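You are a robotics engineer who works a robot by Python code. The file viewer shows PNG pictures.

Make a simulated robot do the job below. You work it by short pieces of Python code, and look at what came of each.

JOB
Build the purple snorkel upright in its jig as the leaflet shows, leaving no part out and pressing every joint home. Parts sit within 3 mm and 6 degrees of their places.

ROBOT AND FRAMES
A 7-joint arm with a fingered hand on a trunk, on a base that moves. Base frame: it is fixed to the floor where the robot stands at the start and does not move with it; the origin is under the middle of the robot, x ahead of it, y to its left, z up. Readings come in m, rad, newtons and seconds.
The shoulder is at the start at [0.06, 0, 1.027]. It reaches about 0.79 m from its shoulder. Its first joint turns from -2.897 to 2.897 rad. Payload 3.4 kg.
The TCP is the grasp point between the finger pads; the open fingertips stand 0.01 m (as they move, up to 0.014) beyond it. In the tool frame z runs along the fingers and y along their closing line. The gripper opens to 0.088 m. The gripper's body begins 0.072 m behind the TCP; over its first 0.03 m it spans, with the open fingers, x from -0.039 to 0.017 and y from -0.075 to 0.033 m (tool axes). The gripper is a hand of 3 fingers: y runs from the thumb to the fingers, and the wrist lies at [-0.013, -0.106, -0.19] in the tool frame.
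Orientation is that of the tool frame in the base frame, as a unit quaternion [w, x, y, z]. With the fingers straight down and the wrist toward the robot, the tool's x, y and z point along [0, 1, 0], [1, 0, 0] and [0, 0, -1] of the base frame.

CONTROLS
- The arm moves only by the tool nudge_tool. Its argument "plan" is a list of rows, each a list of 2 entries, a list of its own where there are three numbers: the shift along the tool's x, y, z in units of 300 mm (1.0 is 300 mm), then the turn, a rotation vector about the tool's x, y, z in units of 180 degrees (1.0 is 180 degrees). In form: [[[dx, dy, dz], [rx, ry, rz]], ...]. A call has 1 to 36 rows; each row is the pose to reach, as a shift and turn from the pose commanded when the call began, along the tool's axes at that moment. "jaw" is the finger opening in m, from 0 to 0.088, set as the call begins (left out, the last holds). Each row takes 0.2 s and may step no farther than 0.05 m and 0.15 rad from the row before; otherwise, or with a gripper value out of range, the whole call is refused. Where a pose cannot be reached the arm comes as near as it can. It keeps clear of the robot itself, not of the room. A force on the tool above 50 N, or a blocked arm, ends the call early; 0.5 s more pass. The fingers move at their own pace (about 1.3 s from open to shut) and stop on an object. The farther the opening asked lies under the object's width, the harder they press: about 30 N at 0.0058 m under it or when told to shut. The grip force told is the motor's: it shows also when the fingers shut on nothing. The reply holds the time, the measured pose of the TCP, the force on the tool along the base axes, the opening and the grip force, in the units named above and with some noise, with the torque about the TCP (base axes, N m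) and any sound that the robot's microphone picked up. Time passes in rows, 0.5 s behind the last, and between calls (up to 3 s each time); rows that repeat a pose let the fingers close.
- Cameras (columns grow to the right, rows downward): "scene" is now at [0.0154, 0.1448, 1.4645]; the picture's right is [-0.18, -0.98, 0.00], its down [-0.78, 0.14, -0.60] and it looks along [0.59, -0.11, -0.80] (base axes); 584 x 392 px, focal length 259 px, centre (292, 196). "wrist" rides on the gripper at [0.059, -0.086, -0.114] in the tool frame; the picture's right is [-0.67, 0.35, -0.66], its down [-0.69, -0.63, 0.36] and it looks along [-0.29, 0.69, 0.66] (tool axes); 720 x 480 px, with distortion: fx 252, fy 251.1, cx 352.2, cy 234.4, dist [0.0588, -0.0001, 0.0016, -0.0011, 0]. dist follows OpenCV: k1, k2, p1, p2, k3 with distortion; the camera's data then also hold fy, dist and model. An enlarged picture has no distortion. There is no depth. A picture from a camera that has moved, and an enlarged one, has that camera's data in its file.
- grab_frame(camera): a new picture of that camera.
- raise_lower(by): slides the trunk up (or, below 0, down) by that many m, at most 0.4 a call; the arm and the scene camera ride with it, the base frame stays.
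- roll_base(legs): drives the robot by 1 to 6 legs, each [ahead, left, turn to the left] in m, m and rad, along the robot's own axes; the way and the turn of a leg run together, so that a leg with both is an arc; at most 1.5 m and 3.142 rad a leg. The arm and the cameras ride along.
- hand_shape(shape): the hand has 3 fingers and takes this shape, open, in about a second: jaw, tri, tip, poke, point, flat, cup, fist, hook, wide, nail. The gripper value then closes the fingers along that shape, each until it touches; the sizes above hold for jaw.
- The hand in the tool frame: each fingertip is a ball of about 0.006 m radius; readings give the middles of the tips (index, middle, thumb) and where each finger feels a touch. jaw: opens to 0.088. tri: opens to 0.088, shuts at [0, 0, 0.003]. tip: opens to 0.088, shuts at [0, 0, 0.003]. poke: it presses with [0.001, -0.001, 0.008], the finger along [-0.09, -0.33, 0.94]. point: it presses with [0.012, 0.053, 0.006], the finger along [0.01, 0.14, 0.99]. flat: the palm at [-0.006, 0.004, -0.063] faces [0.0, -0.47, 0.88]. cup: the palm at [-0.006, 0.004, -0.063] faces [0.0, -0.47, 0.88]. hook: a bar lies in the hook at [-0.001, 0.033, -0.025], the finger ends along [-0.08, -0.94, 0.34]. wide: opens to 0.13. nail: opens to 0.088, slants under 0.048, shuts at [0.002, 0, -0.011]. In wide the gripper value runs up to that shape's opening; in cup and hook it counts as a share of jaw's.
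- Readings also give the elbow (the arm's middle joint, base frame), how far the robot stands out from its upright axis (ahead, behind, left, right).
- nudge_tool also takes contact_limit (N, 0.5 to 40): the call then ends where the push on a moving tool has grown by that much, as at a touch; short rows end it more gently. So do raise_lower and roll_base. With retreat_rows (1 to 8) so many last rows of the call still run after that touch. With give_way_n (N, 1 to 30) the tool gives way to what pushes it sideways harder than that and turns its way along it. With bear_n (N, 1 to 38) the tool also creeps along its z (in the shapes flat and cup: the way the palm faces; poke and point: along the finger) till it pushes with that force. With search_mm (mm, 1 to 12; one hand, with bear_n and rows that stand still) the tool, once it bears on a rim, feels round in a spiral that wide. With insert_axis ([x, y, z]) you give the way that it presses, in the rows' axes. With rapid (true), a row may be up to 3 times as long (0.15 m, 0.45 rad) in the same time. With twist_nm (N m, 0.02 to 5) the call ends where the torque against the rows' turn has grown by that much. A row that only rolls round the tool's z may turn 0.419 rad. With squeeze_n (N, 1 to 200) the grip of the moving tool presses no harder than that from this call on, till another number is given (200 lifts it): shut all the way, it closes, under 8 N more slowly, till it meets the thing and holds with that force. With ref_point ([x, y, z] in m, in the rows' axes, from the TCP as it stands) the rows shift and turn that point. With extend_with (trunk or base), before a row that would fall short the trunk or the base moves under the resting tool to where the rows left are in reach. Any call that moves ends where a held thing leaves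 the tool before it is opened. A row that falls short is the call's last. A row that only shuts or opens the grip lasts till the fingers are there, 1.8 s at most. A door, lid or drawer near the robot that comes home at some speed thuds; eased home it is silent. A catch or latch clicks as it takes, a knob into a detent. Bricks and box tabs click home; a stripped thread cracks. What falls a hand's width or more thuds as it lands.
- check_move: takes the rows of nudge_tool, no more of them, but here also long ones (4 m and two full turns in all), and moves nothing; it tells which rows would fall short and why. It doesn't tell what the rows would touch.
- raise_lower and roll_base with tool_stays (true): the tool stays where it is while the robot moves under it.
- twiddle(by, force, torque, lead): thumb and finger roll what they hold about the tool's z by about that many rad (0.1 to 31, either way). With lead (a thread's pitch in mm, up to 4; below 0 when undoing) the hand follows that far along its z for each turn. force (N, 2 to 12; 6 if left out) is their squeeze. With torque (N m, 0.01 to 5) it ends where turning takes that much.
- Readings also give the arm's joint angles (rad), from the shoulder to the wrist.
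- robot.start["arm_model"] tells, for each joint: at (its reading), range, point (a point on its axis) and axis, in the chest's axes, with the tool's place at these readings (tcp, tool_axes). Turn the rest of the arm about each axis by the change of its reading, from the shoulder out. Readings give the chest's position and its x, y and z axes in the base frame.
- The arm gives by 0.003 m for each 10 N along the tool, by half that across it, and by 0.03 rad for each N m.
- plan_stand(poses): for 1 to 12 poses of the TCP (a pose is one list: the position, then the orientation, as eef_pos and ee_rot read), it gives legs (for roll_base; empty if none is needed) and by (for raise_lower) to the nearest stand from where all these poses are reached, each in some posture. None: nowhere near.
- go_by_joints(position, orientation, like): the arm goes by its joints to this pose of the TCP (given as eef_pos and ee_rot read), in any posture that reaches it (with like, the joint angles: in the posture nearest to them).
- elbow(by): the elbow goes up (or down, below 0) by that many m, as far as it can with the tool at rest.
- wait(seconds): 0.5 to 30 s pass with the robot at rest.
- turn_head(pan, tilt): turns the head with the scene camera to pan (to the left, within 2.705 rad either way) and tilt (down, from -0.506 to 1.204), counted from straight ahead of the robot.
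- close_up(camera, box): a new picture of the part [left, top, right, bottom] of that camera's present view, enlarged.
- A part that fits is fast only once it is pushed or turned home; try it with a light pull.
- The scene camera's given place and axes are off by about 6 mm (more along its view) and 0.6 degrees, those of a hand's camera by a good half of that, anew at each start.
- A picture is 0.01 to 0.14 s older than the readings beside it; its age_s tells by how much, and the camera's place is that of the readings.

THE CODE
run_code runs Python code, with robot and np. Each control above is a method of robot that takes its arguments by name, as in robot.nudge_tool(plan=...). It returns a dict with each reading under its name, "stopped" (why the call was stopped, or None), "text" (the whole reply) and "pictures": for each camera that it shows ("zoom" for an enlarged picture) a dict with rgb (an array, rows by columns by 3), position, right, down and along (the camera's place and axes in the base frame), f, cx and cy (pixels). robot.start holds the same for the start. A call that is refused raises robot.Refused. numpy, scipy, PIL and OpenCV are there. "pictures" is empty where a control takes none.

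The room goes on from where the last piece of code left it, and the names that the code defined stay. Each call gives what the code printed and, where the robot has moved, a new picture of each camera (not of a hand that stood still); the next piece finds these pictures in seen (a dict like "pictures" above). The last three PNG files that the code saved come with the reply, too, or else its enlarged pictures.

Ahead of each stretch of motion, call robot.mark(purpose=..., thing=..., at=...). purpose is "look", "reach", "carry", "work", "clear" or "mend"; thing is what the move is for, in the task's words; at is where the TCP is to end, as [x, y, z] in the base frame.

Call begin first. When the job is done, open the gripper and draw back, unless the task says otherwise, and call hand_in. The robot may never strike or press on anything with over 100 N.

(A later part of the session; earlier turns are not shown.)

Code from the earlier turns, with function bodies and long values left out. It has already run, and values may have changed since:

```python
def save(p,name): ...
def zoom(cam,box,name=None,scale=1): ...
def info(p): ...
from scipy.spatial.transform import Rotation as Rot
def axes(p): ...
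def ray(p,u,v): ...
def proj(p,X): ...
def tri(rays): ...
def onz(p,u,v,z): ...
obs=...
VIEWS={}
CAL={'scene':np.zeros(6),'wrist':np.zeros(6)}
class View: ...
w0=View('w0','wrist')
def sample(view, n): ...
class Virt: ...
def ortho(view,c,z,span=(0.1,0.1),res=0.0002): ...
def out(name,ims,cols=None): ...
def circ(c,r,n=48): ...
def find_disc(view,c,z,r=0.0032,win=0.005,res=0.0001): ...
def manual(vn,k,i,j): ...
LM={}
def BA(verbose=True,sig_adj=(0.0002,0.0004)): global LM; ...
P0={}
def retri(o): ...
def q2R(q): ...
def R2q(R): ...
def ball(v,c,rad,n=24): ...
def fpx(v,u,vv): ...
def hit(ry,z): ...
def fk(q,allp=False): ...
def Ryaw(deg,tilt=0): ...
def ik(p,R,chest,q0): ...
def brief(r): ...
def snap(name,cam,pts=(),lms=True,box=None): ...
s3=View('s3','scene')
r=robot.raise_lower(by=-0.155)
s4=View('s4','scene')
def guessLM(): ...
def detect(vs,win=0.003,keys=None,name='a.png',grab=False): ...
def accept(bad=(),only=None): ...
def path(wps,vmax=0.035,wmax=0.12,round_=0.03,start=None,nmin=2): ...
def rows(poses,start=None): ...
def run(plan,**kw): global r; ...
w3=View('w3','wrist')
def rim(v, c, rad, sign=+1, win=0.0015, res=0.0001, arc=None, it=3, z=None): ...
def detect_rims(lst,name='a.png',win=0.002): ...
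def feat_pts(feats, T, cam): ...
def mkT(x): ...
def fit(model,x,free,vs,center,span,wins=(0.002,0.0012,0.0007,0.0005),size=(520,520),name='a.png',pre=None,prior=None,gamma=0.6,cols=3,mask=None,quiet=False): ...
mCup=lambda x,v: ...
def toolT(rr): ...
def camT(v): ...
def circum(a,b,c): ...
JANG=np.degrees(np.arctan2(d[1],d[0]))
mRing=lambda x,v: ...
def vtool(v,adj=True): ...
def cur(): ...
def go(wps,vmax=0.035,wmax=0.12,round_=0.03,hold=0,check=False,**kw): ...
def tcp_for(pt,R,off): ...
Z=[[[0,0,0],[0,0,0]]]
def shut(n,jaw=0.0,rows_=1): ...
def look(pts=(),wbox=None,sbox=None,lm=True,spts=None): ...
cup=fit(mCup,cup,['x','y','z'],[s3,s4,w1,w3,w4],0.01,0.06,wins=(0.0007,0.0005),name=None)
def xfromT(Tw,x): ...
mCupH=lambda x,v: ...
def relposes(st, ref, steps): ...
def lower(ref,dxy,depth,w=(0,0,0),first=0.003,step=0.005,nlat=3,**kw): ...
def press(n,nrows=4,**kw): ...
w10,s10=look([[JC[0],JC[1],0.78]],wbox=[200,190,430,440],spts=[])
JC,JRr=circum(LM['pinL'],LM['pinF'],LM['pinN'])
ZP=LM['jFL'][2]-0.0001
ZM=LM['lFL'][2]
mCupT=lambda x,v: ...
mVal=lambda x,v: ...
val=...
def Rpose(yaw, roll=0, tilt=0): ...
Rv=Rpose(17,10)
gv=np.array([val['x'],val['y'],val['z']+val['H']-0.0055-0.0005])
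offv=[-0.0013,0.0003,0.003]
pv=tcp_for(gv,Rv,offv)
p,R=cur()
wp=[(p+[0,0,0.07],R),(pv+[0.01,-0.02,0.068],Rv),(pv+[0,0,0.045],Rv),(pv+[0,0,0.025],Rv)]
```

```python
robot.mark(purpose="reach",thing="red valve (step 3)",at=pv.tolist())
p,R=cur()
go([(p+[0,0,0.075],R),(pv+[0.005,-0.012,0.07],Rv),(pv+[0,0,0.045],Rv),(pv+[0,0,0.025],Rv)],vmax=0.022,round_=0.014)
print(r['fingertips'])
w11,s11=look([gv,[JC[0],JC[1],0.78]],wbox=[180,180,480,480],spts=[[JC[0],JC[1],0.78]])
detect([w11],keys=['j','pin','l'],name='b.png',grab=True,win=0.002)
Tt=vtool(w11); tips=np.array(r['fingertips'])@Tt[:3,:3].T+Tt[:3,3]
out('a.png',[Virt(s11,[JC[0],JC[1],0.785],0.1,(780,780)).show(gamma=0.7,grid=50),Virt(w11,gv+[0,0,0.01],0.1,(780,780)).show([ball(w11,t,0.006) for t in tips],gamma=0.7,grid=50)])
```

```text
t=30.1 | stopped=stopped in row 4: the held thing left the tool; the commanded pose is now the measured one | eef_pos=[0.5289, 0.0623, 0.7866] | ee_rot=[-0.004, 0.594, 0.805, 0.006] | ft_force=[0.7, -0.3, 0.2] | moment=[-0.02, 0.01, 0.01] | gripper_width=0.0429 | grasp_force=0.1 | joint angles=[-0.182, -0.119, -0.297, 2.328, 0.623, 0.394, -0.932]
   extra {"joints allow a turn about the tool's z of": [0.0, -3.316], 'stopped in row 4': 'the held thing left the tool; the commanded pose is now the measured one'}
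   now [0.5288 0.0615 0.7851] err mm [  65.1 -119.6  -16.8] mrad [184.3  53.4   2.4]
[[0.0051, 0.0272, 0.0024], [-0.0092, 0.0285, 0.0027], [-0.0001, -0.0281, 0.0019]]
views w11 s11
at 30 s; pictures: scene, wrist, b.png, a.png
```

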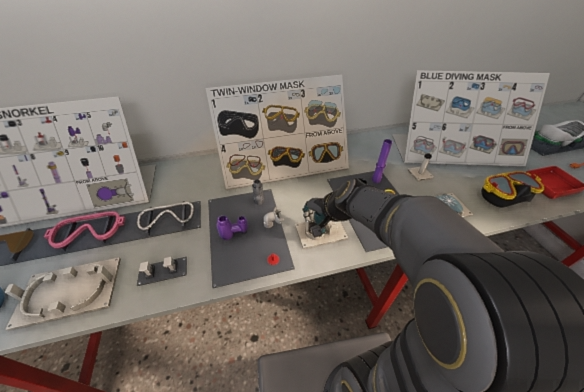

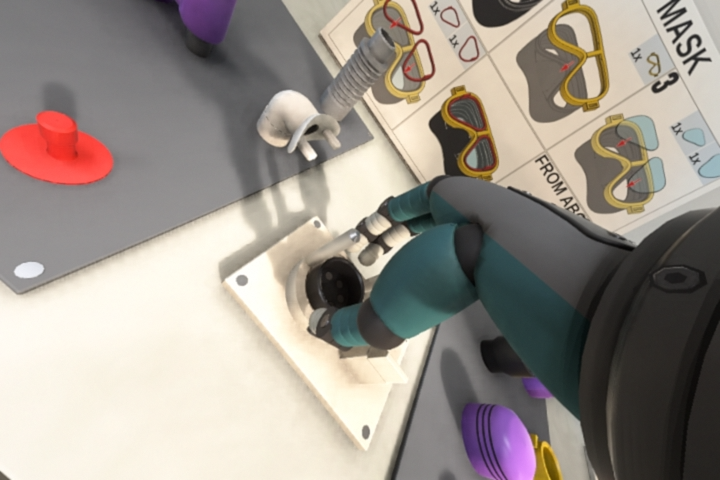

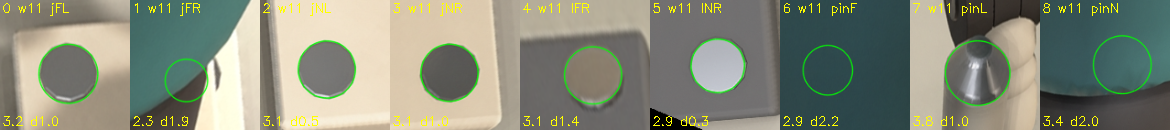

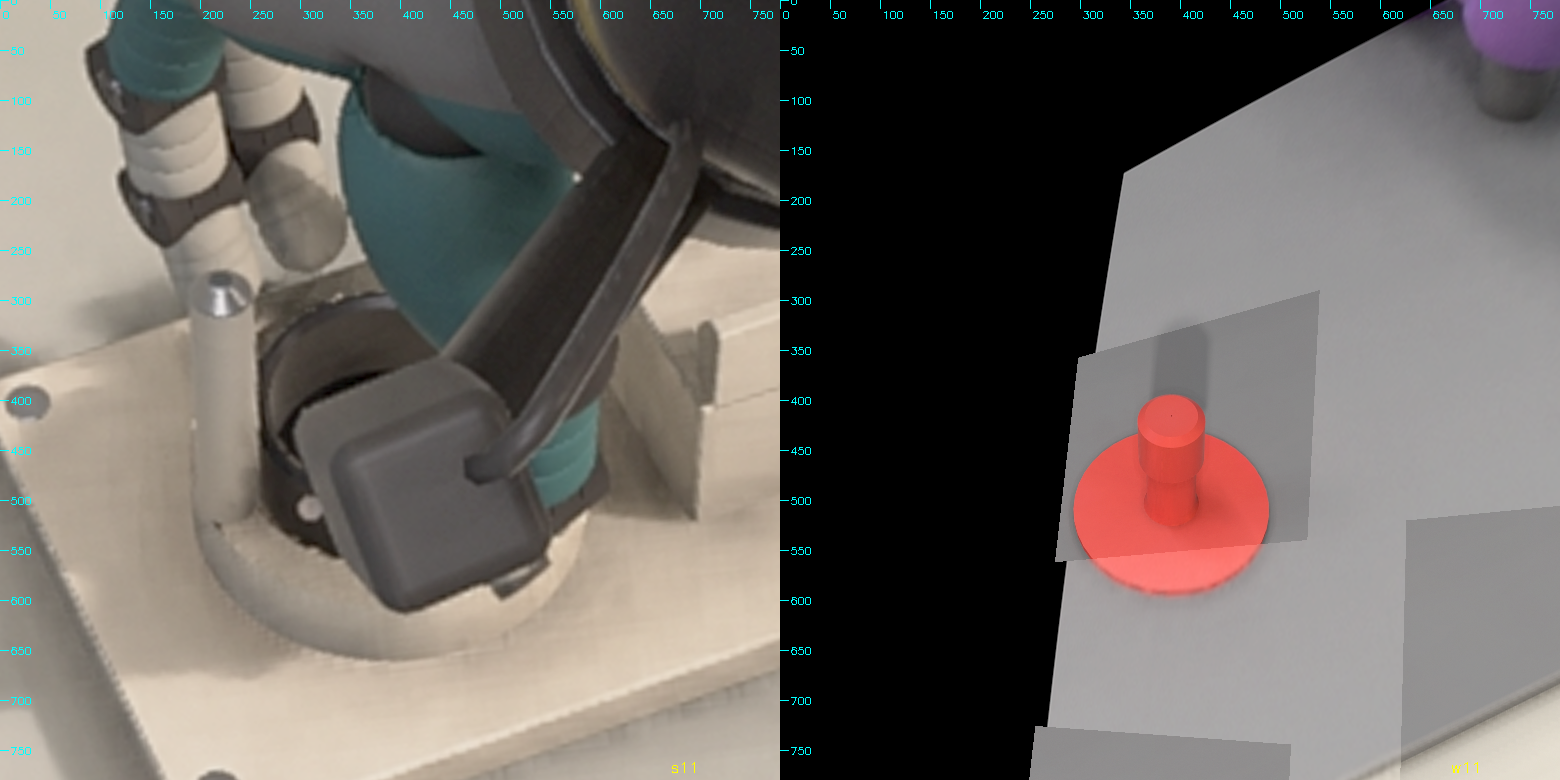

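```python
accept(only=[0,2,3,4,5,7])
p,R=cur()
go([(np.r_[p[:2],0.853],R),(pv+[0.005,-0.012,0.07],Rv),(pv+[0,0,0.045],Rv),(pv+[0,0,0.025],Rv)],vmax=0.022,round_=0.014,jaw=0.04)
print(r['fingertips'])
w12,s12=look([gv,[JC[0],JC[1],0.78]],wbox=[180,180,480,480],spts=[[JC[0],JC[1],0.78]])
detect([w12],keys=['j','pin','l'],name='b.png',grab=True,win=0.002)
Tt=vtool(w12); tips=np.array(r['fingertips'])@Tt[:3,:3].T+Tt[:3,3]
out('a.png',[Virt(s12,[JC[0],JC[1],0.785],0.1,(780,780)).show(gamma=0.7,grid=50),Virt(w12,gv+[0,0,0.01],0.1,(780,780)).show([ball(w12,t,0.006) for t in tips],gamma=0.7,grid=50)])
```

```text
t=33.7 | stopped=None | eef_pos=[0.4642, 0.1817, 0.8017] | ee_rot=[0.072, 0.592, 0.801, -0.052] | ft_force=[-0.7, -0.2, 0.0] | moment=[-0.02, 0.0, 0.01] | gripper_width=0.0404 | grasp_force=0.1 | joint angles=[0.129, -0.398, 0.6, 2.464, -0.113, 0.396, 0.241]
   extra {"joints allow a turn about the tool's z of": [0.349, -3.316]}
   now [0.4624 0.1803 0.801 ] err mm [-1.2 -0.8 -1. ] mrad [-0.4 -0.2 -0.2]
[[0.0048, 0.0266, 0.0028], [-0.0094, 0.0265, 0.0032], [-0.001, -0.0268, 0.0021]]
views w12 s12
at 34 s; pictures: scene, wrist, b.png, a.png
```

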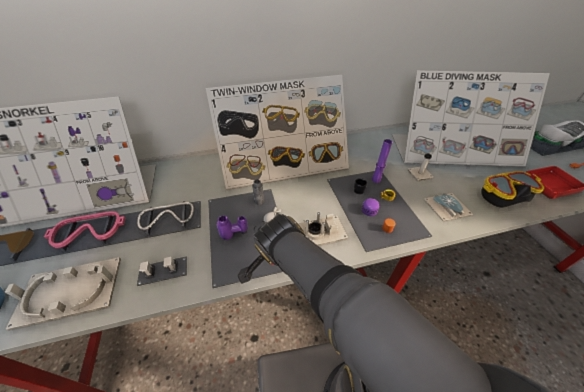

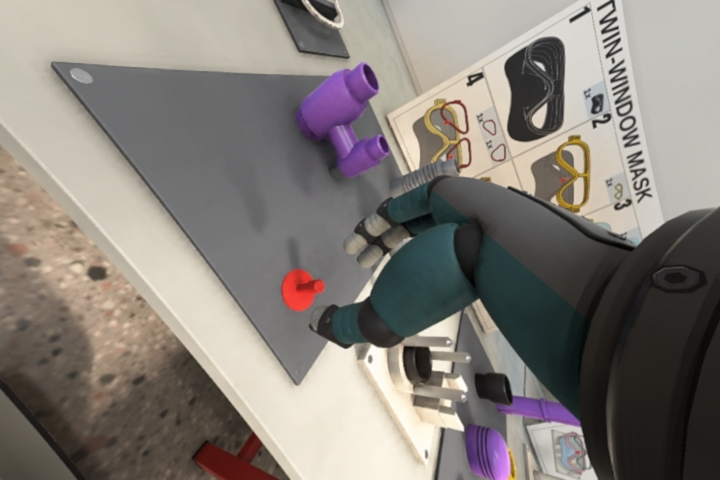

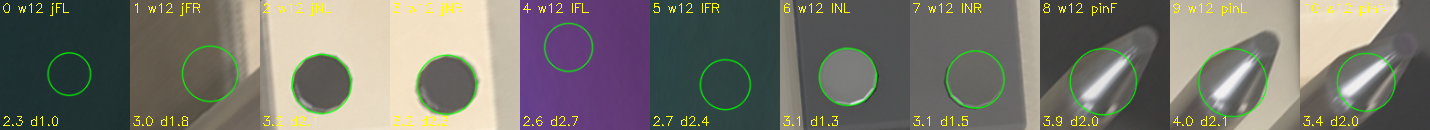

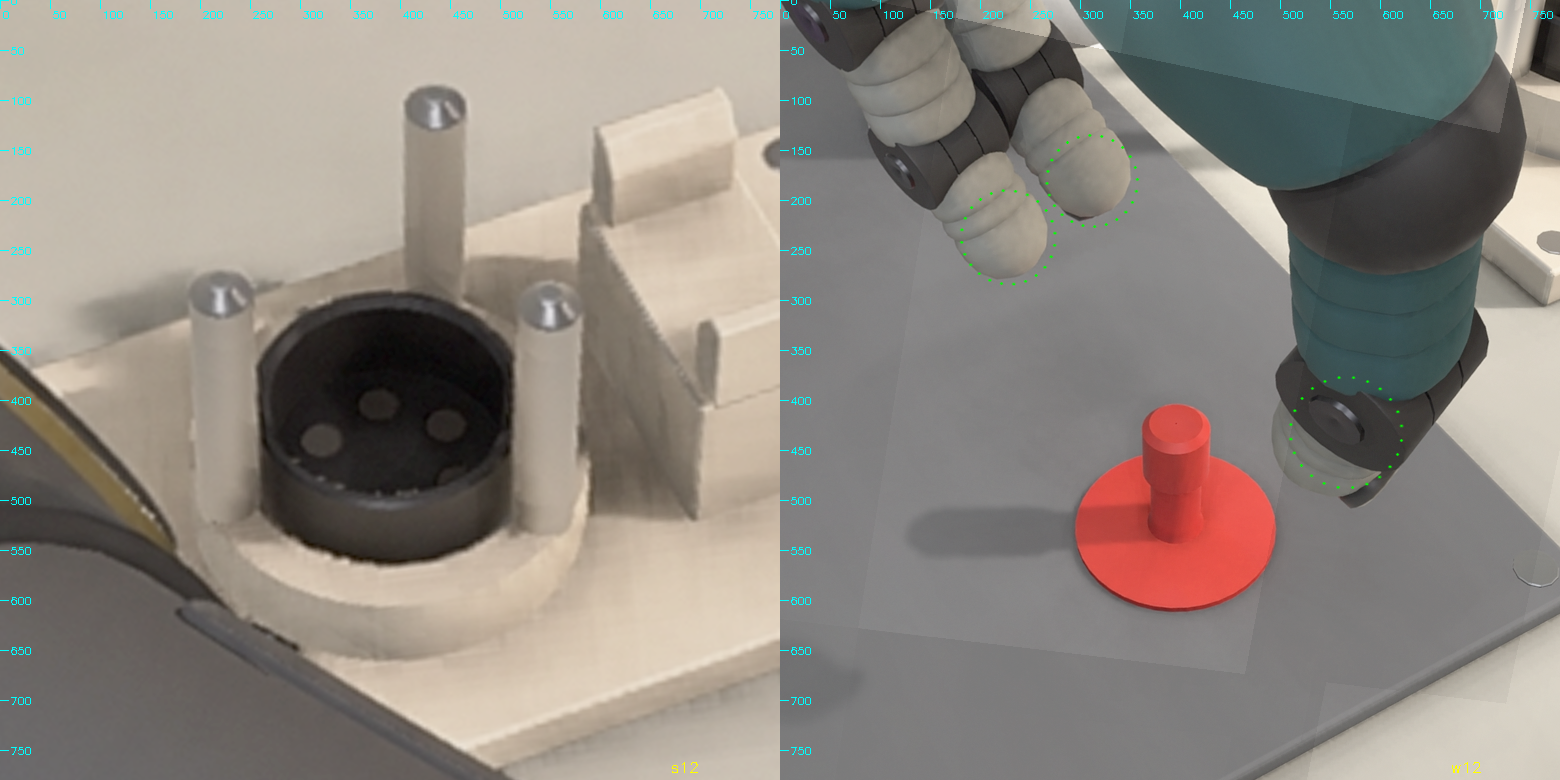

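```python
accept(only=[2,3,6,7]); w12.cover([280,50,470,190]); BA(sig_adj=(0.0005,0.0008),verbose=False); print(w12.adj*1000,CAL['wrist']*1000)
def jigupd():
    global JC,ZP,ZM,JANG
    JC,_=circum(LM['pinL'],LM['pinF'],LM['pinN']); ZP=LM['jFL'][2]-0.0001; ZM=LM['lFL'][2]-0.0003
    d=(LM['jFR']+LM['jNR']-LM['jFL']-LM['jNL']); JANG=np.degrees(np.arctan2(d[1],d[0])); print('JC',JC,'ZP',round(ZP,4),'ZM',round(ZM,4),'ang',round(JANG,2))
jigupd()
mCupT=lambda x,v: [('circ',x['R'],x['H']-0.0004,-180,180),('circ',x['ri'],x['H']-x['ch'],120,240)]+([('circ',x['ri'],x['zf'],150,210)] if v.cam=='scene' else [])
c12=fit(mCupT,dict(cup,x=JC[0],y=JC[1],z=ZP,zf=0.0065),['x','y','z','zf'],[s12,w12],0.02,0.06,wins=(0.0008,0.0005),size=(700,700),gamma=0.5)
val=fit(mVal,val,['x','y','z'],[s4,w0,w3,w10,w11,w12],0.008,0.045,name=None,wins=(0.001,0.0006,0.0004))
```

```text
[ 0.4252 -0.5113  0.4129  0.3791  0.6487 -0.7388] [ 2.2711 -0.2307  3.0192 -0.0692 -5.5247  5.1364]
JC [0.5281 0.06  ] ZP 0.7615 ZM 0.7574 ang -85.02
{'x': (528.06, 0.1), 'y': (60.19, 0.08), 'z': (762.17, 0.11), 'zf': (6.32, 0.31)} med 0.112 n 130
{'x': (464.49, 0.02), 'y': (179.77, 0.03), 'z': (757.33, 0.05)} med 0.056 n 454
at 34 s; pictures: a.png
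```

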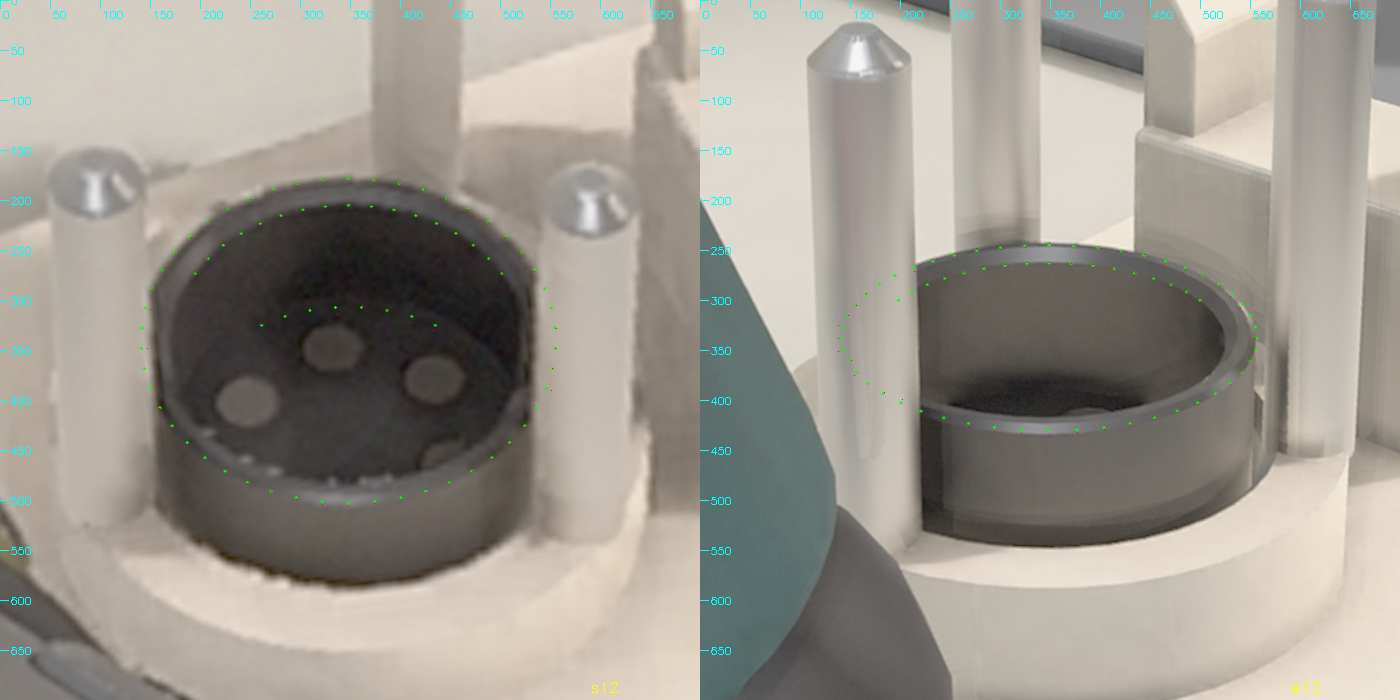

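```python
def vst(v): Tt=vtool(v); return Tt[:3,3].copy(),Tt[:3,:3].copy()
def go(wps,vmax=0.035,wmax=0.12,round_=0.03,hold=0,check=False,st=None,**kw):
    st=st or cur(); ps=path(wps,vmax,wmax,round_,start=st); ps+= [ps[-1]]*hold; pl=rows(ps,st)
    if check:
        print(len(pl),robot.check_move(plan=pl)['text']); return
    run(pl,**kw); p,R=cur(); print('   now',p,'err mm',np.round((p-ps[-1][0])*1000,1),'mrad',np.round(Rot.from_matrix(R@ps[-1][1].T).as_rotvec()*1000,1))
gv=np.array([val['x'],val['y'],val['z']+val['H']-0.0058]); offv=[-0.0018,0.0007,0.003]
pv=tcp_for(gv,Rv,offv); print(pv)
robot.mark(purpose="reach",thing="red valve (step 3)",at=pv.tolist())
go([(pv+[0,0,0.012],Rv),(pv,Rv)],vmax=0.008,round_=0.005,st=vst(w12),jaw=0.02,contact_limit=5)
print(r['fingertips'])
w13,s13=look([gv],wbox=[270,200,400,340],spts=[])
Tt=vtool(w13); tips=np.array(r['fingertips'])@Tt[:3,:3].T+Tt[:3,3]
v13=fit(mVal,val,['x','y'],[w13],0.012,0.06,name=None,wins=(0.001,0.0006,0.0004))
print((np.linalg.inv(Tt)@np.r_[v13['x'],v13['y'],gv[2],1])[:3])
out('a.png',[Virt(w13,gv,0.06,(780,780)).show([ball(w13,t,0.006) for t in tips],gamma=0.7,grid=50)])
```

```text
[0.4632 0.1818 0.7768]
t=35.3 | stopped=None | eef_pos=[0.4634, 0.1835, 0.7781] | ee_rot=[0.071, 0.592, 0.801, -0.052] | ft_force=[-0.1, 0.2, 0.0] | moment=[0.0, 0.01, -0.01] | gripper_width=0.0179 | grasp_force=0.0 | joint angles=[0.22, -0.353, 0.71, 2.501, -0.175, 0.307, 0.328]
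   extra {"joints allow a turn about the tool's z of": [0.175, -4.014]}
   now [0.4641 0.1819 0.7773] err mm [1.  0.1 0.6] mrad [-1.  -0.7  0.1]
[[0.0048, 0.0167, 0.0031], [-0.0091, 0.0162, 0.0048], [-0.0006, -0.0154, 0.0029]]
views w13 s13
{'x': (465.05, 0.06), 'y': (179.66, 0.05)} med 0.045 n 58
[-0.0018  0.0003  0.0036]
at 35 s; pictures: scene, wrist, a.png
```

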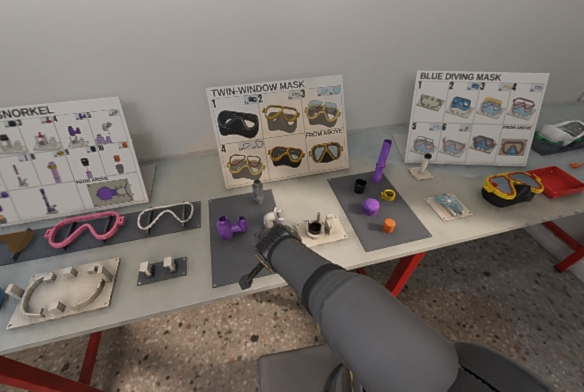

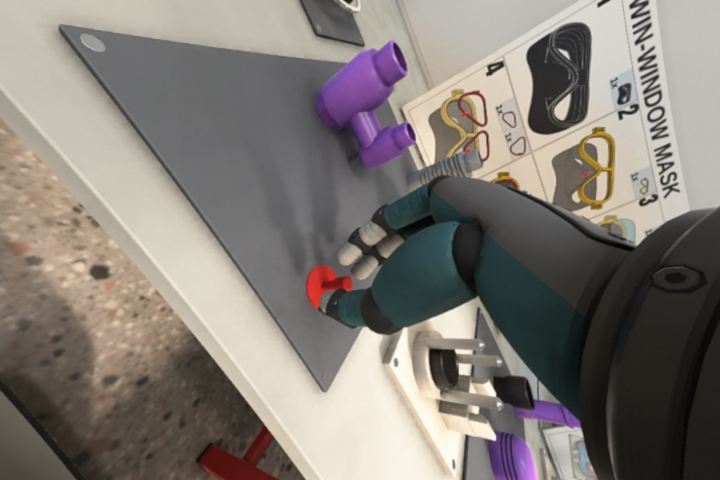

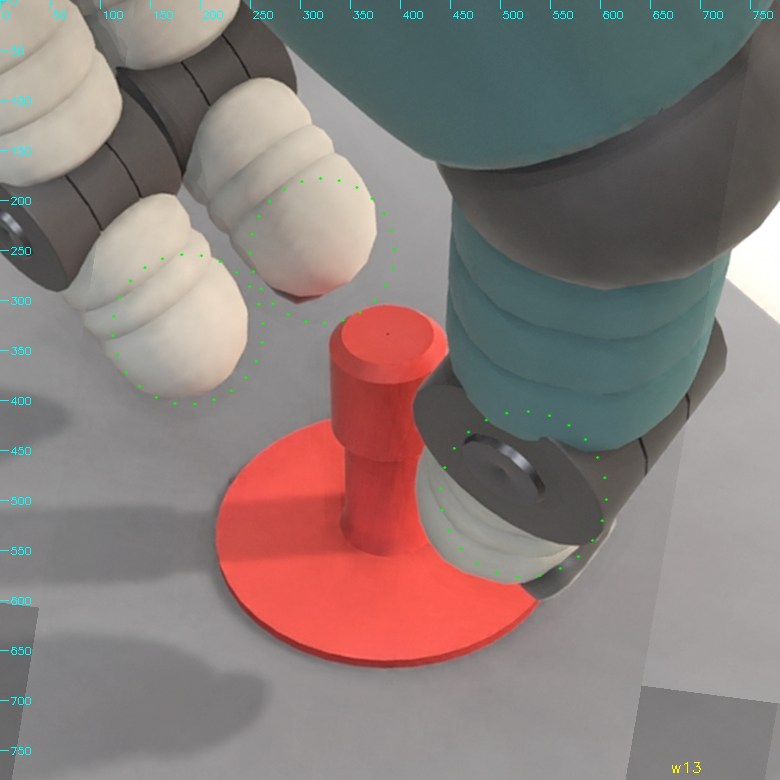

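```python
shut(5,rows_=2)
w14,s14=look([gv],wbox=[270,200,400,340],spts=[])
Tt=vtool(w14); tips=np.array(r['fingertips'])@Tt[:3,:3].T+Tt[:3,3]
mValH=lambda x,v:[('circ',x['R'],x['t'],-165,-90),('circ',x['R'],0.0002,-80,25),('limb',x['r'],x['H']-0.009,x['H']-0.002,8,(-1,)),('circ',x['r']-0.001,x['H'],150,250)]
v14=fit(mValH,v13,['x','y','z','rx','ry'],[w14],0.012,0.06,size=(780,780),wins=(0.0012,0.0006,0.0004),prior={'z':(val['z'],0.0004)},gamma=0.8)
print(np.linalg.inv(Tt)@mkT(v14))
```

```text
t=36.7 | stopped=None | eef_pos=[0.4635, 0.1835, 0.7781] | ee_rot=[0.071, 0.592, 0.801, -0.052] | ft_force=[0.0, -0.4, 0.0] | moment=[0.02, 0.01, 0.01] | gripper_width=0.0017 | grasp_force=4.8 | joint angles=[0.22, -0.353, 0.71, 2.501, -0.176, 0.307, 0.328]
   extra {'mean force': [-0.09, 0.1, 0.18], 'touch': [None, [-0.007, 0.0042, 0.003], [-0.0003, -0.0015, 0.003]], "joints allow a turn about the tool's z of": [0.175, -4.014]}
   tips [[0.0052, 0.0036, 0.002], [-0.0099, 0.008, 0.004], [0.0004, -0.0054, 0.0028]]
views w14 s14
{'x': (463.41, 0.55), 'y': (180.8, 0.21), 'z': (759.14, 0.59), 'rx': (119.36, 12.61), 'ry': (52.81, 11.29)} med 0.079 n 32
[[-0.2754  0.9132 -0.3005  0.0024]
 [ 0.9558  0.2935  0.016  -0.001 ]
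 [ 0.1028 -0.2829 -0.9536  0.0181]
 [ 0.      0.      0.      1.    ]]
at 37 s; pictures: scene, wrist, a.png
```

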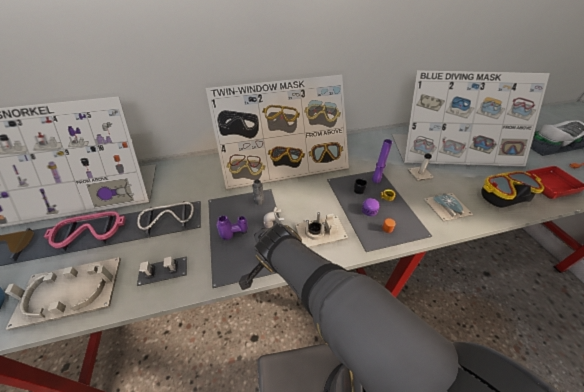

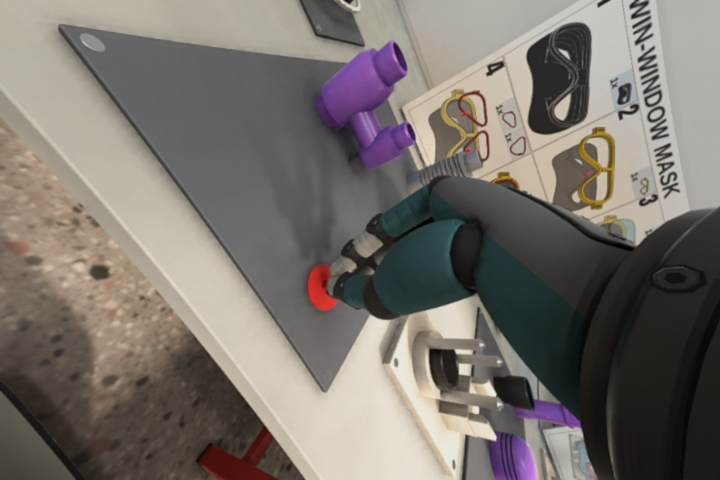

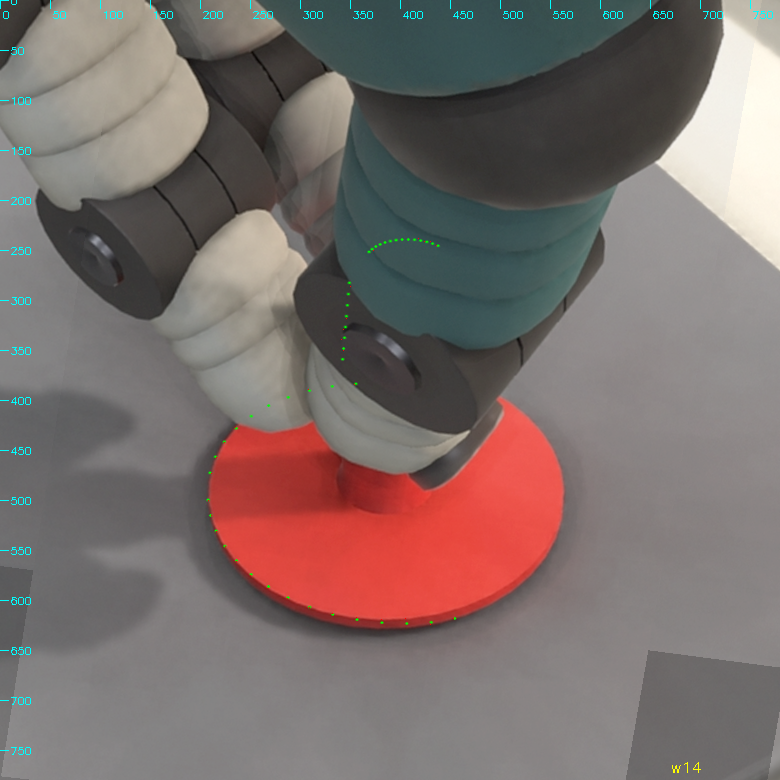

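```python
mValH=lambda x,v:[('circ',x['R'],x['t'],-128,-90),('circ',x['R'],x['t'],90,132),('circ',x['R'],0.0001,-80,80),('circ',x['R'],x['t'],-45,45)]
v14=fit(mValH,dict(v14,t=0.0011),['x','y','z','rx','ry'],[w14],0.005,0.045,size=(780,780),wins=(0.0005,0.0004,0.0003),gamma=0.8)
H14=np.linalg.inv(Tt)@mkT(v14); print(H14, H14@np.array([0,0,0.0165,1]))
```

```text
{'x': (464.9, 0.54), 'y': (180.08, 0.28), 'z': (758.13, 0.58), 'rx': (1.76, 9.29), 'ry': (4.69, 14.77)} med 0.021 n 43
[[-0.2871  0.9412 -0.1778  0.0014]
 [ 0.9562  0.2925  0.0044  0.0002]
 [ 0.0562 -0.1687 -0.9841  0.0193]
 [ 0.      0.      0.      1.    ]] [-0.0015  0.0003  0.003   1.    ]
at 37 s; pictures: a.png
```

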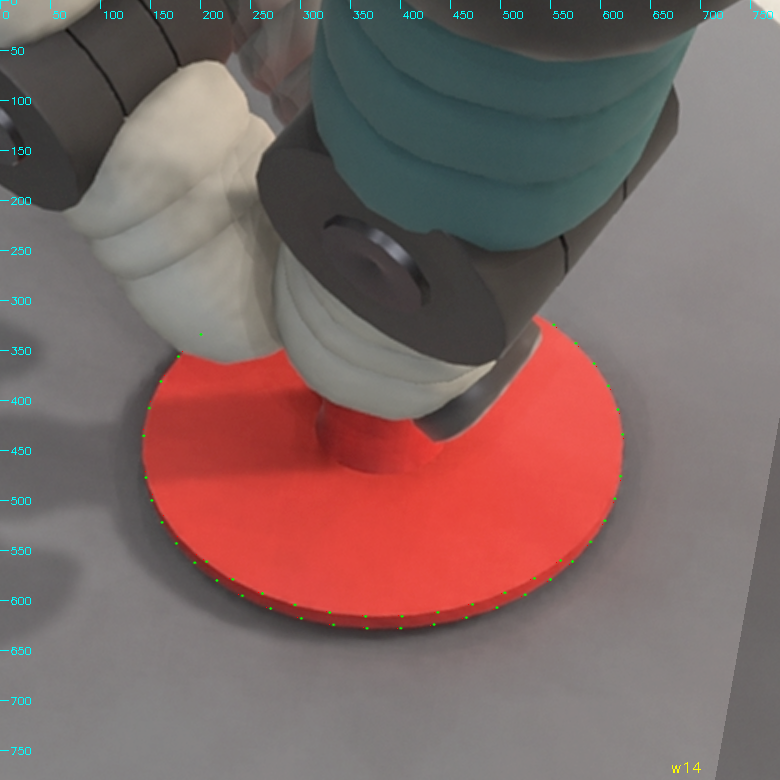

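```python
inh=H14[:3,3]; pa=tcp_for([c12['x'],c12['y'],0.826],Rv,inh)
robot.mark(purpose="carry",thing="red valve (step 3) into the cup",at=tcp_for([c12['x'],c12['y'],c12['z']+0.0063],Rv,inh).tolist())
p,R=cur()
go([(p+[0,0,0.075],Rv),(pa+[0,0,0.012],Rv),(pa,Rv)],vmax=0.025,round_=0.025)
w15,s15=look([[JC[0],JC[1],0.83],[JC[0],JC[1],0.79]],wbox=[150,200,400,450],sbox=[290,190,350,250])
detect([w15],keys=['j','pin','lN','lFR'],name='b.png',grab=True,win=0.002)
out('a.png',[Virt(v,[JC[0],JC[1],0.815],0.11,(780,780)).show(gamma=0.7,grid=50) for v in (s15,w15)])
```

```text
t=39.9 | stopped=None | eef_pos=[0.5259, 0.0633, 0.8457] | ee_rot=[0.071, 0.592, 0.801, -0.052] | ft_force=[0.8, -0.7, 0.0] | moment=[0.0, -0.01, 0.02] | gripper_width=0.0002 | grasp_force=5.2 | joint angles=[-0.019, -0.278, -0.01, 2.274, 0.075, 0.478, -0.401]
   extra {'touch': [None, [-0.0073, 0.0043, 0.0043], [-0.0017, -0.0019, 0.0026]], "joints allow a turn about the tool's z of": [1.222, -2.793]}
   now [0.5246 0.0621 0.8443] err mm [-2.7  0.2 -0.9] mrad [ 0.6 -0.1  0.1]
views w15 s15
at 40 s; pictures: scene, wrist, b.png, a.png
```

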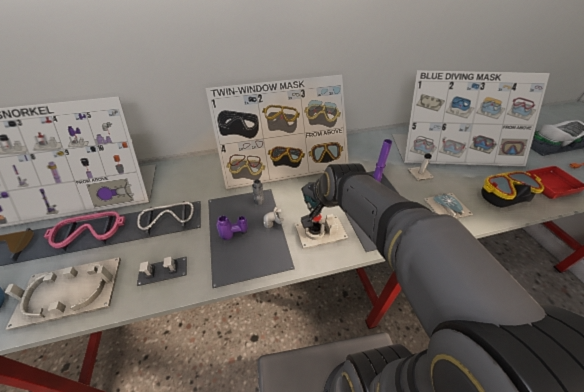

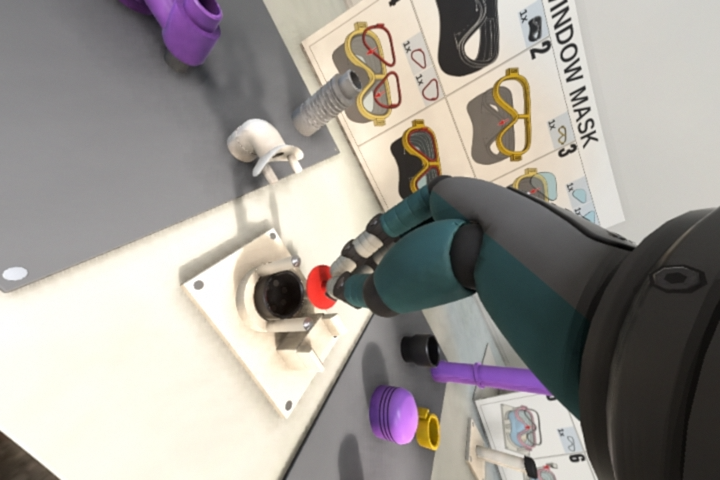

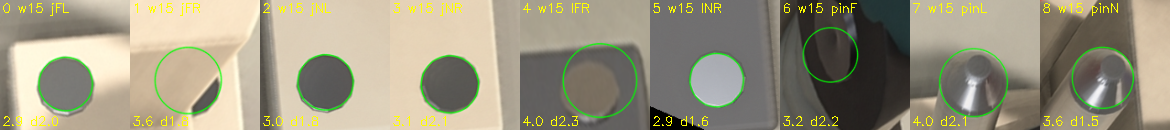

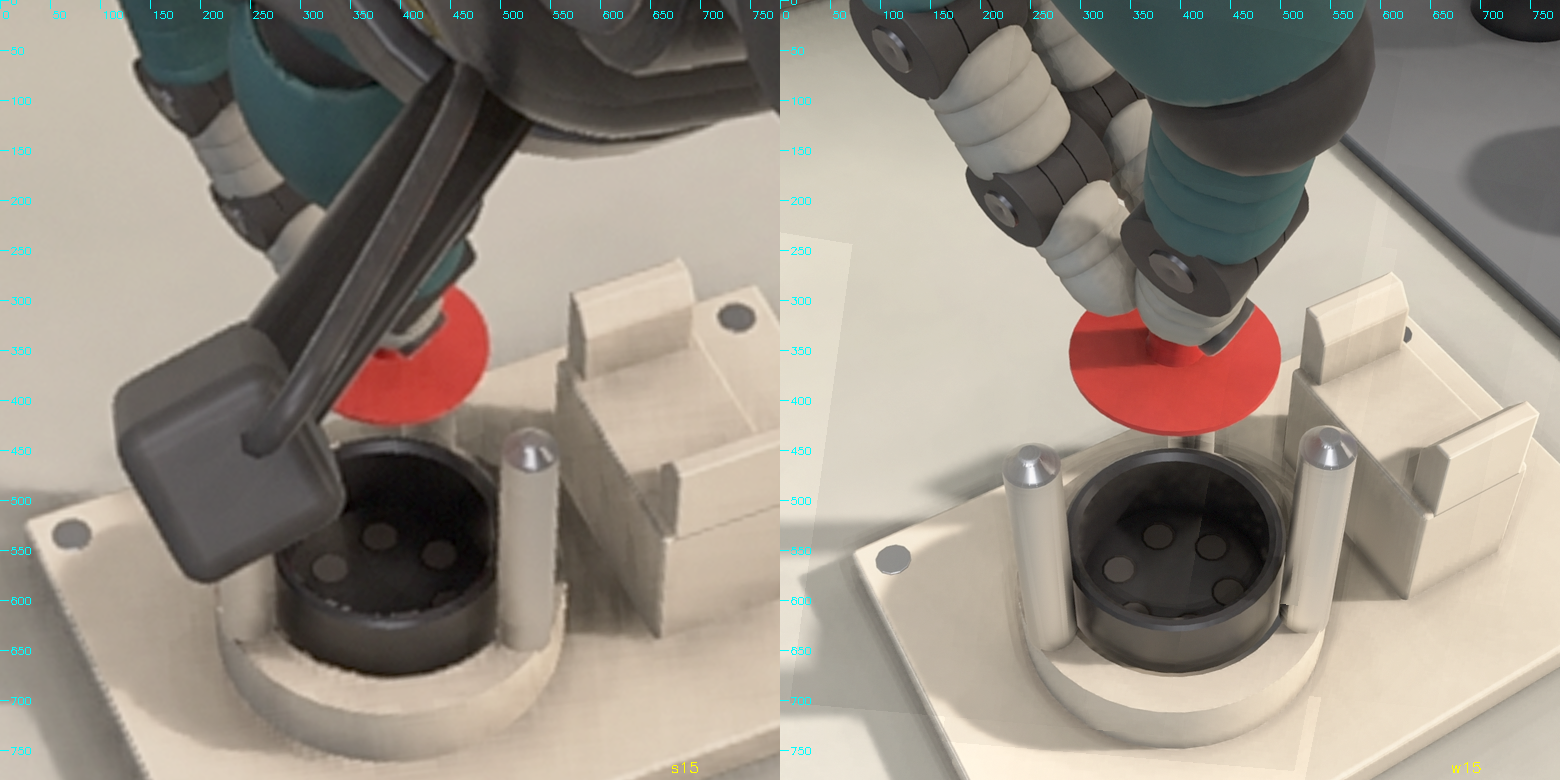

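```python
accept(only=[0,2,3,5,7,8]); SA=(0.0007,0.0008); BA(sig_adj=SA,verbose=False); print(w15.adj*1000,CAL['wrist']*1000); jigupd()
for v in VIEWS.values():
    if v.cam=='wrist' and v.adj.any(): print(v.name,np.round(v.R0@v.adj[:3]*1000,1),np.round(v.R0@v.adj[3:]*1000,1))
mCupT=lambda x,v: [('circ',x['R'],x['H']-0.0004,-180,180),('circ',x['ri'],x['H']-x['ch'],120,240)]
c15=fit(mCupT,dict(c12,x=JC[0],y=JC[1],z=ZP+0.0006),['x','y','z'],[s12,w12,w15],0.02,0.06,wins=(0.0008,0.0005),name=None)
x0=xfromT(vtool(w15)@H14,v14); print({k:round(float(v),4) for k,v in x0.items()})
v15=fit(mValH,x0,['x','y','z','rx','ry'],[s15,w15],0.005,0.045,size=(780,780),wins=(0.001,0.0005,0.0003),gamma=0.8,mask={'s15':[(0,0,390,780)]},prior={'z':(x0['z'],0.0005)})
print(np.linalg.inv(vtool(w15))@mkT(v15))
```

```text
[ 1.0004 -0.6073  0.6024  0.5898  0.846   0.2442] [ 1.9535 -0.0943  3.2233 -0.2064 -5.2314  5.6471]
JC [0.5279 0.06  ] ZP 0.7611 ZM 0.7571 ang -85.06
w0 [-0.2  0.  -0.8] [1.5 0.5 0.5]
w1 [0.1 0.1 0.6] [-0.8  1.4  0.3]
w2 [-0.8 -0.5 -1. ] [ 0.  -0.7 -0.4]
w3 [-0.3  0.2 -0.7] [-0.4 -0.4 -0.9]
w4 [-0.2  0.2 -0.3] [ 0.   0.3 -0.5]
w7 [ 0.6 -0.1  0. ] [-0.   0.5  0.5]
w8 [-0.3  0.2  0.4] [ 0.7  0.3 -0.8]
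w10 [-0.8 -0.2  0.5] [ 0.1 -0.  -0.2]
w11 [-0.2  0.2  0.6] [-1.4  0.3  1.5]
w12 [0.7 0.2 0.2] [-0.6 -0.4  0.5]
w15 [1.2 0.  0.5] [ 0.2 -1.   0.1]
{'x': (527.82, 0.08), 'y': (60.23, 0.06), 'z': (761.86, 0.09)} med 0.105 n 194
{'x': 0.5266, 'y': 0.0604, 'z': 0.8257, 'R': 0.0142, 't': 0.0011, 'r': 0.0045, 'H': 0.0226, 'rx': 0.0035, 'ry': 0.0043}
{'x': (526.42, 0.44), 'y': (61.06, 0.24), 'z': (826.1, 0.63), 'rx': (34.72, 10.33), 'ry': (-48.83, 21.18)} med 0.053 n 58
[[-0.2969  0.9355 -0.1916  0.0021]
 [ 0.9549  0.2917 -0.0555  0.0002]
 [ 0.004  -0.1994 -0.9799  0.0188]
 [ 0.      0.      0.      1.    ]]
at 40 s; pictures: a.png
```

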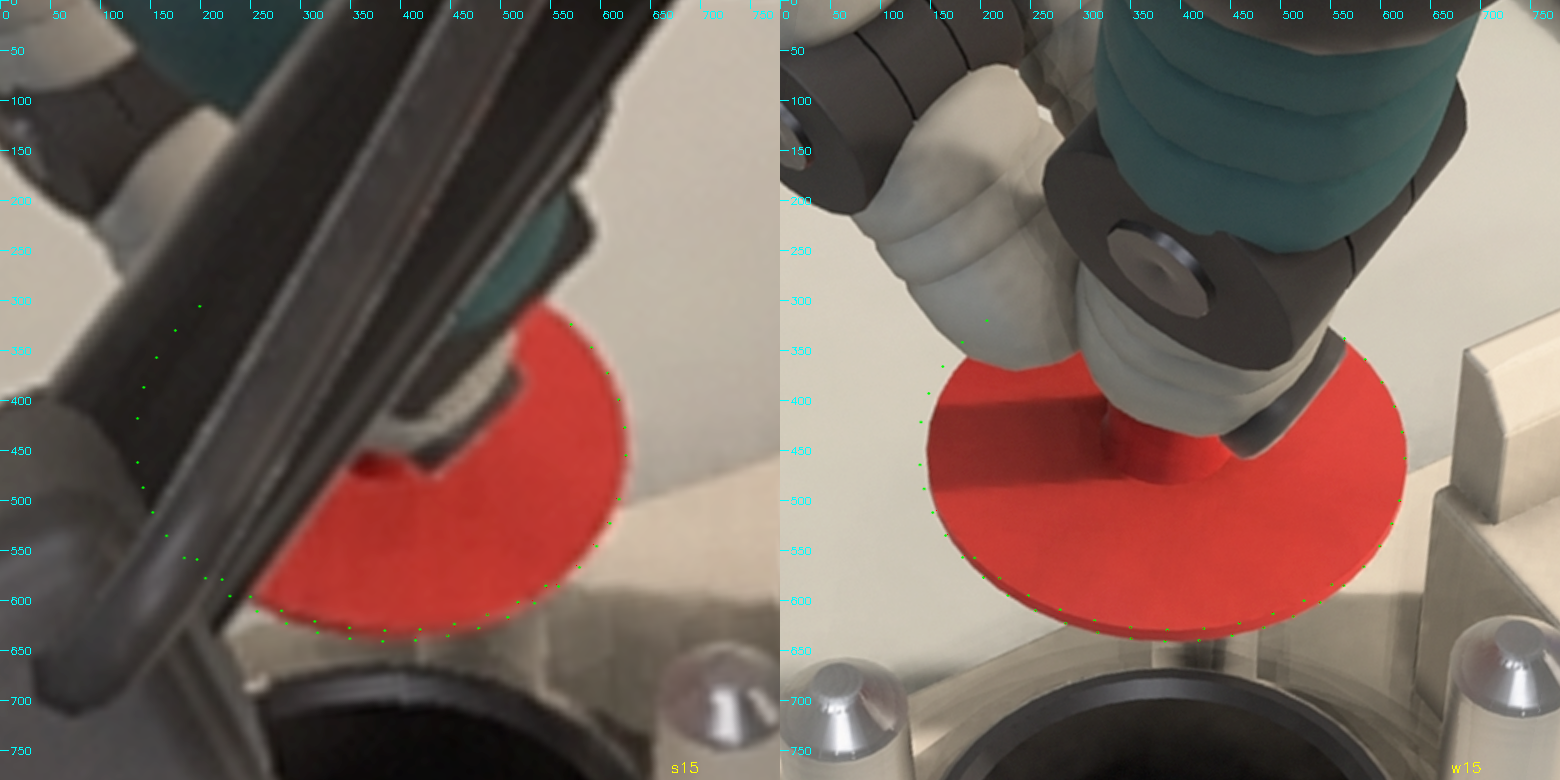

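```python
ref=np.array([x0['x'],x0['y'],x0['z']]); tgt=np.array([c15['x'],c15['y'],c15['z']+0.0063])
lower(ref,(tgt-ref)[:2],ref[2]-tgt[2]+0.001,contact_limit=3)
w16,s16=look([[JC[0],JC[1],0.78]],wbox=[180,200,430,440],sbox=[290,200,350,250])
out('a.png',[Virt(v,[JC[0],JC[1],0.785],0.09,(780,780)).show(gamma=0.7,grid=50) for v in (s16,w16)])
detect([w16],keys=['j','pin','lN','lFR'],name='b.png',grab=True,win=0.002)
```

```text
t=43.8 | stopped=stopped in row 15: the force on the tool changed by as much as was asked; the commanded pose now lies on the row's line, as far along as the tool got | eef_pos=[0.5269, 0.0639, 0.7897] | ee_rot=[0.072, 0.592, 0.801, -0.052] | ft_force=[-0.3, -0.5, 3.0] | moment=[-0.03, 0.0, 0.02] | gripper_width=0.0006 | grasp_force=4.9 | joint angles=[-0.047, -0.169, -0.038, 2.375, 0.117, 0.269, -0.452]
   extra {'touch': [None, [-0.0069, 0.0046, 0.0043], [-0.0012, -0.0028, 0.0031]], "joints allow a turn about the tool's z of": [0.0, 0.0], 'stopped in row 15': "the force on the tool changed by as much as was asked; the commanded pose now lies on the row's line, as far along as the tool got"}
   moved mm [  4.2   0.8 -56.3] planned [  1.2  -0.2 -58.6]
    ["stopped in row 15: the force on the tool changed by as much as was asked; the commanded pose now lies on the row's line, as far along as the tool got"]
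views w16 s16
at 44 s; pictures: scene, wrist, a.png, b.png
```

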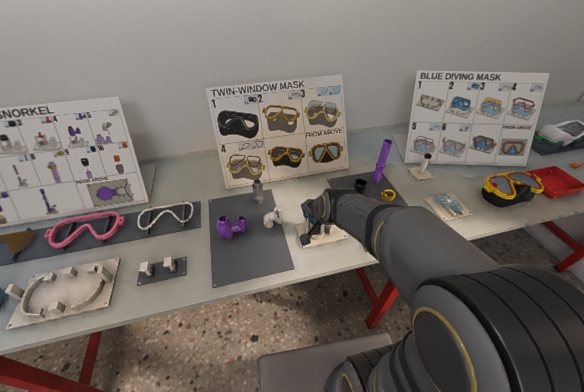

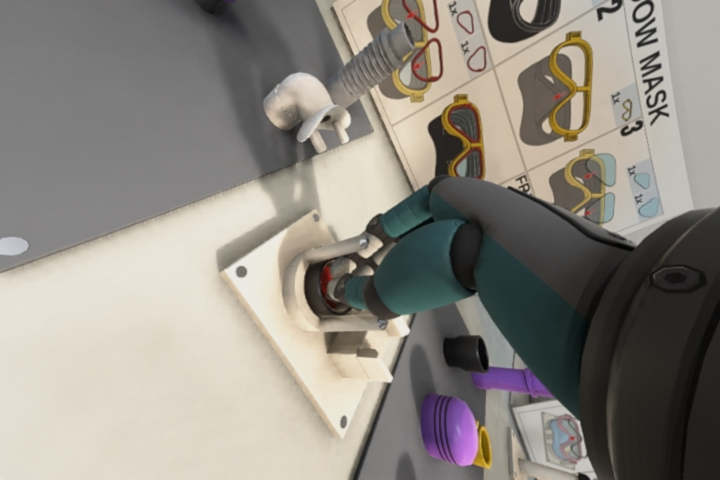

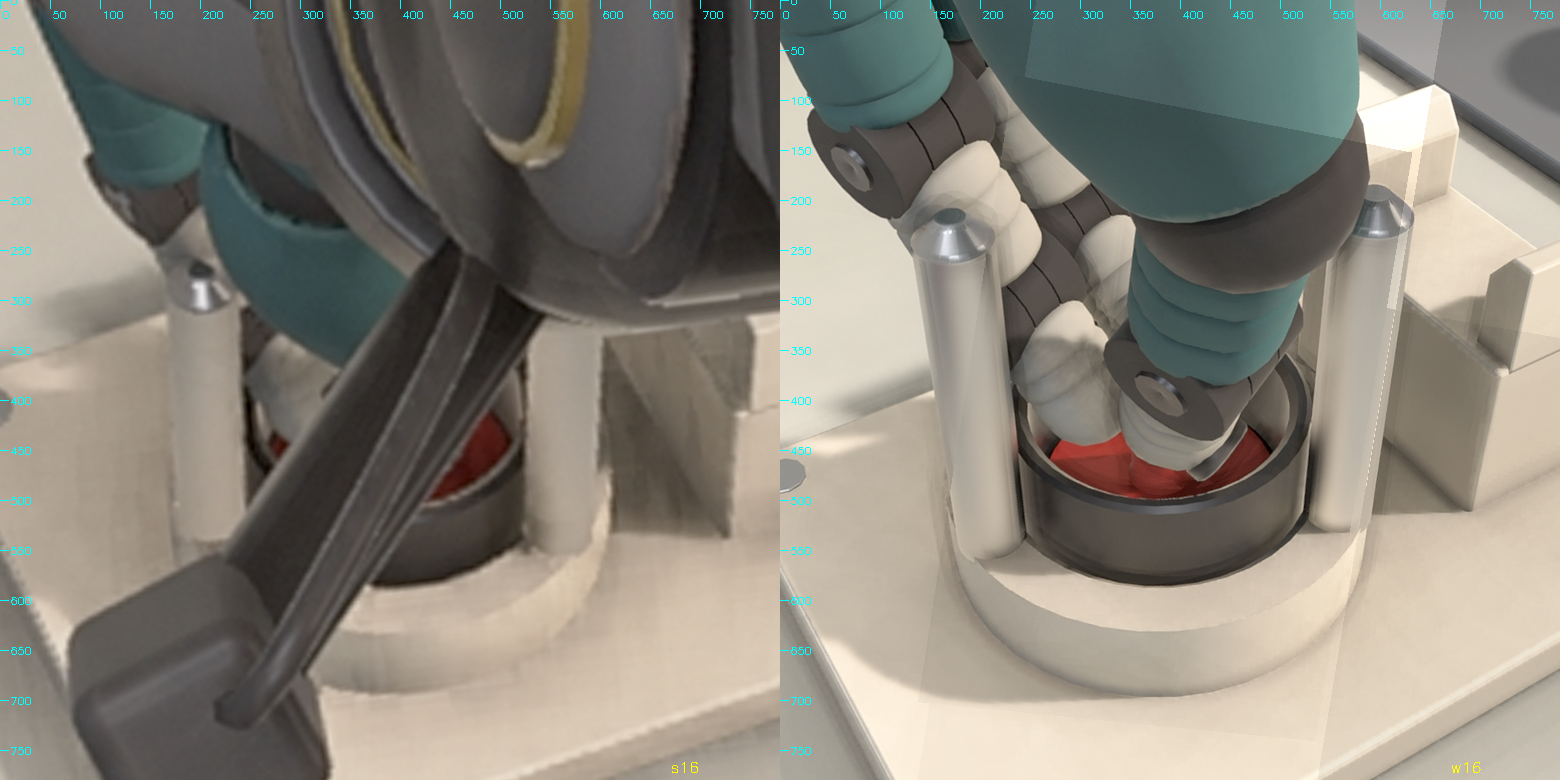

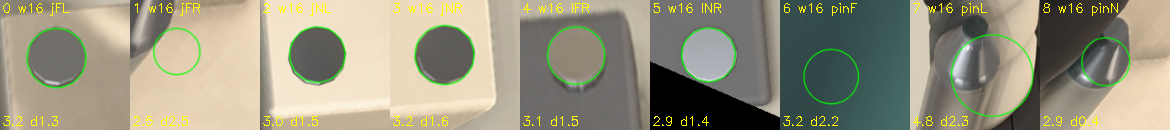

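```python
accept(only=[0,2,3,4,5]); BA(sig_adj=SA,verbose=False); print(w16.R0@w16.adj[:3]*1000); jigupd()
x1=xfromT(vtool(w16)@H14,v14); print({k:round(float(v),4) for k,v in x1.items()}, 'floor',ZP+0.0007+0.0063)
mv=lambda x,v:[('circ',x['R'],x['t'],-128,-95),('circ',x['R'],x['t'],95,130)]
P_,_,_=feat_pts(mv(x1,w16),mkT(x1),w16.pose()[0])
out('a.png',[Virt(w16,[JC[0],JC[1],0.778],0.05,(780,780)).show([P_,circ([JC[0],JC[1],ZP+0.0007+0.0211],0.0177)],gamma=0.6,grid=50)])
```

```text
[-1.0387 -0.6369  0.2094]
JC [0.5281 0.06  ] ZP 0.7607 ZM 0.7568 ang -85.05
{'x': 0.5284, 'y': 0.0604, 'z': 0.769, 'R': 0.0142, 't': 0.0011, 'r': 0.0045, 'H': 0.0226, 'rx': 0.0014, 'ry': 0.0044} floor 0.7677405431281874
at 44 s; pictures: a.png
```

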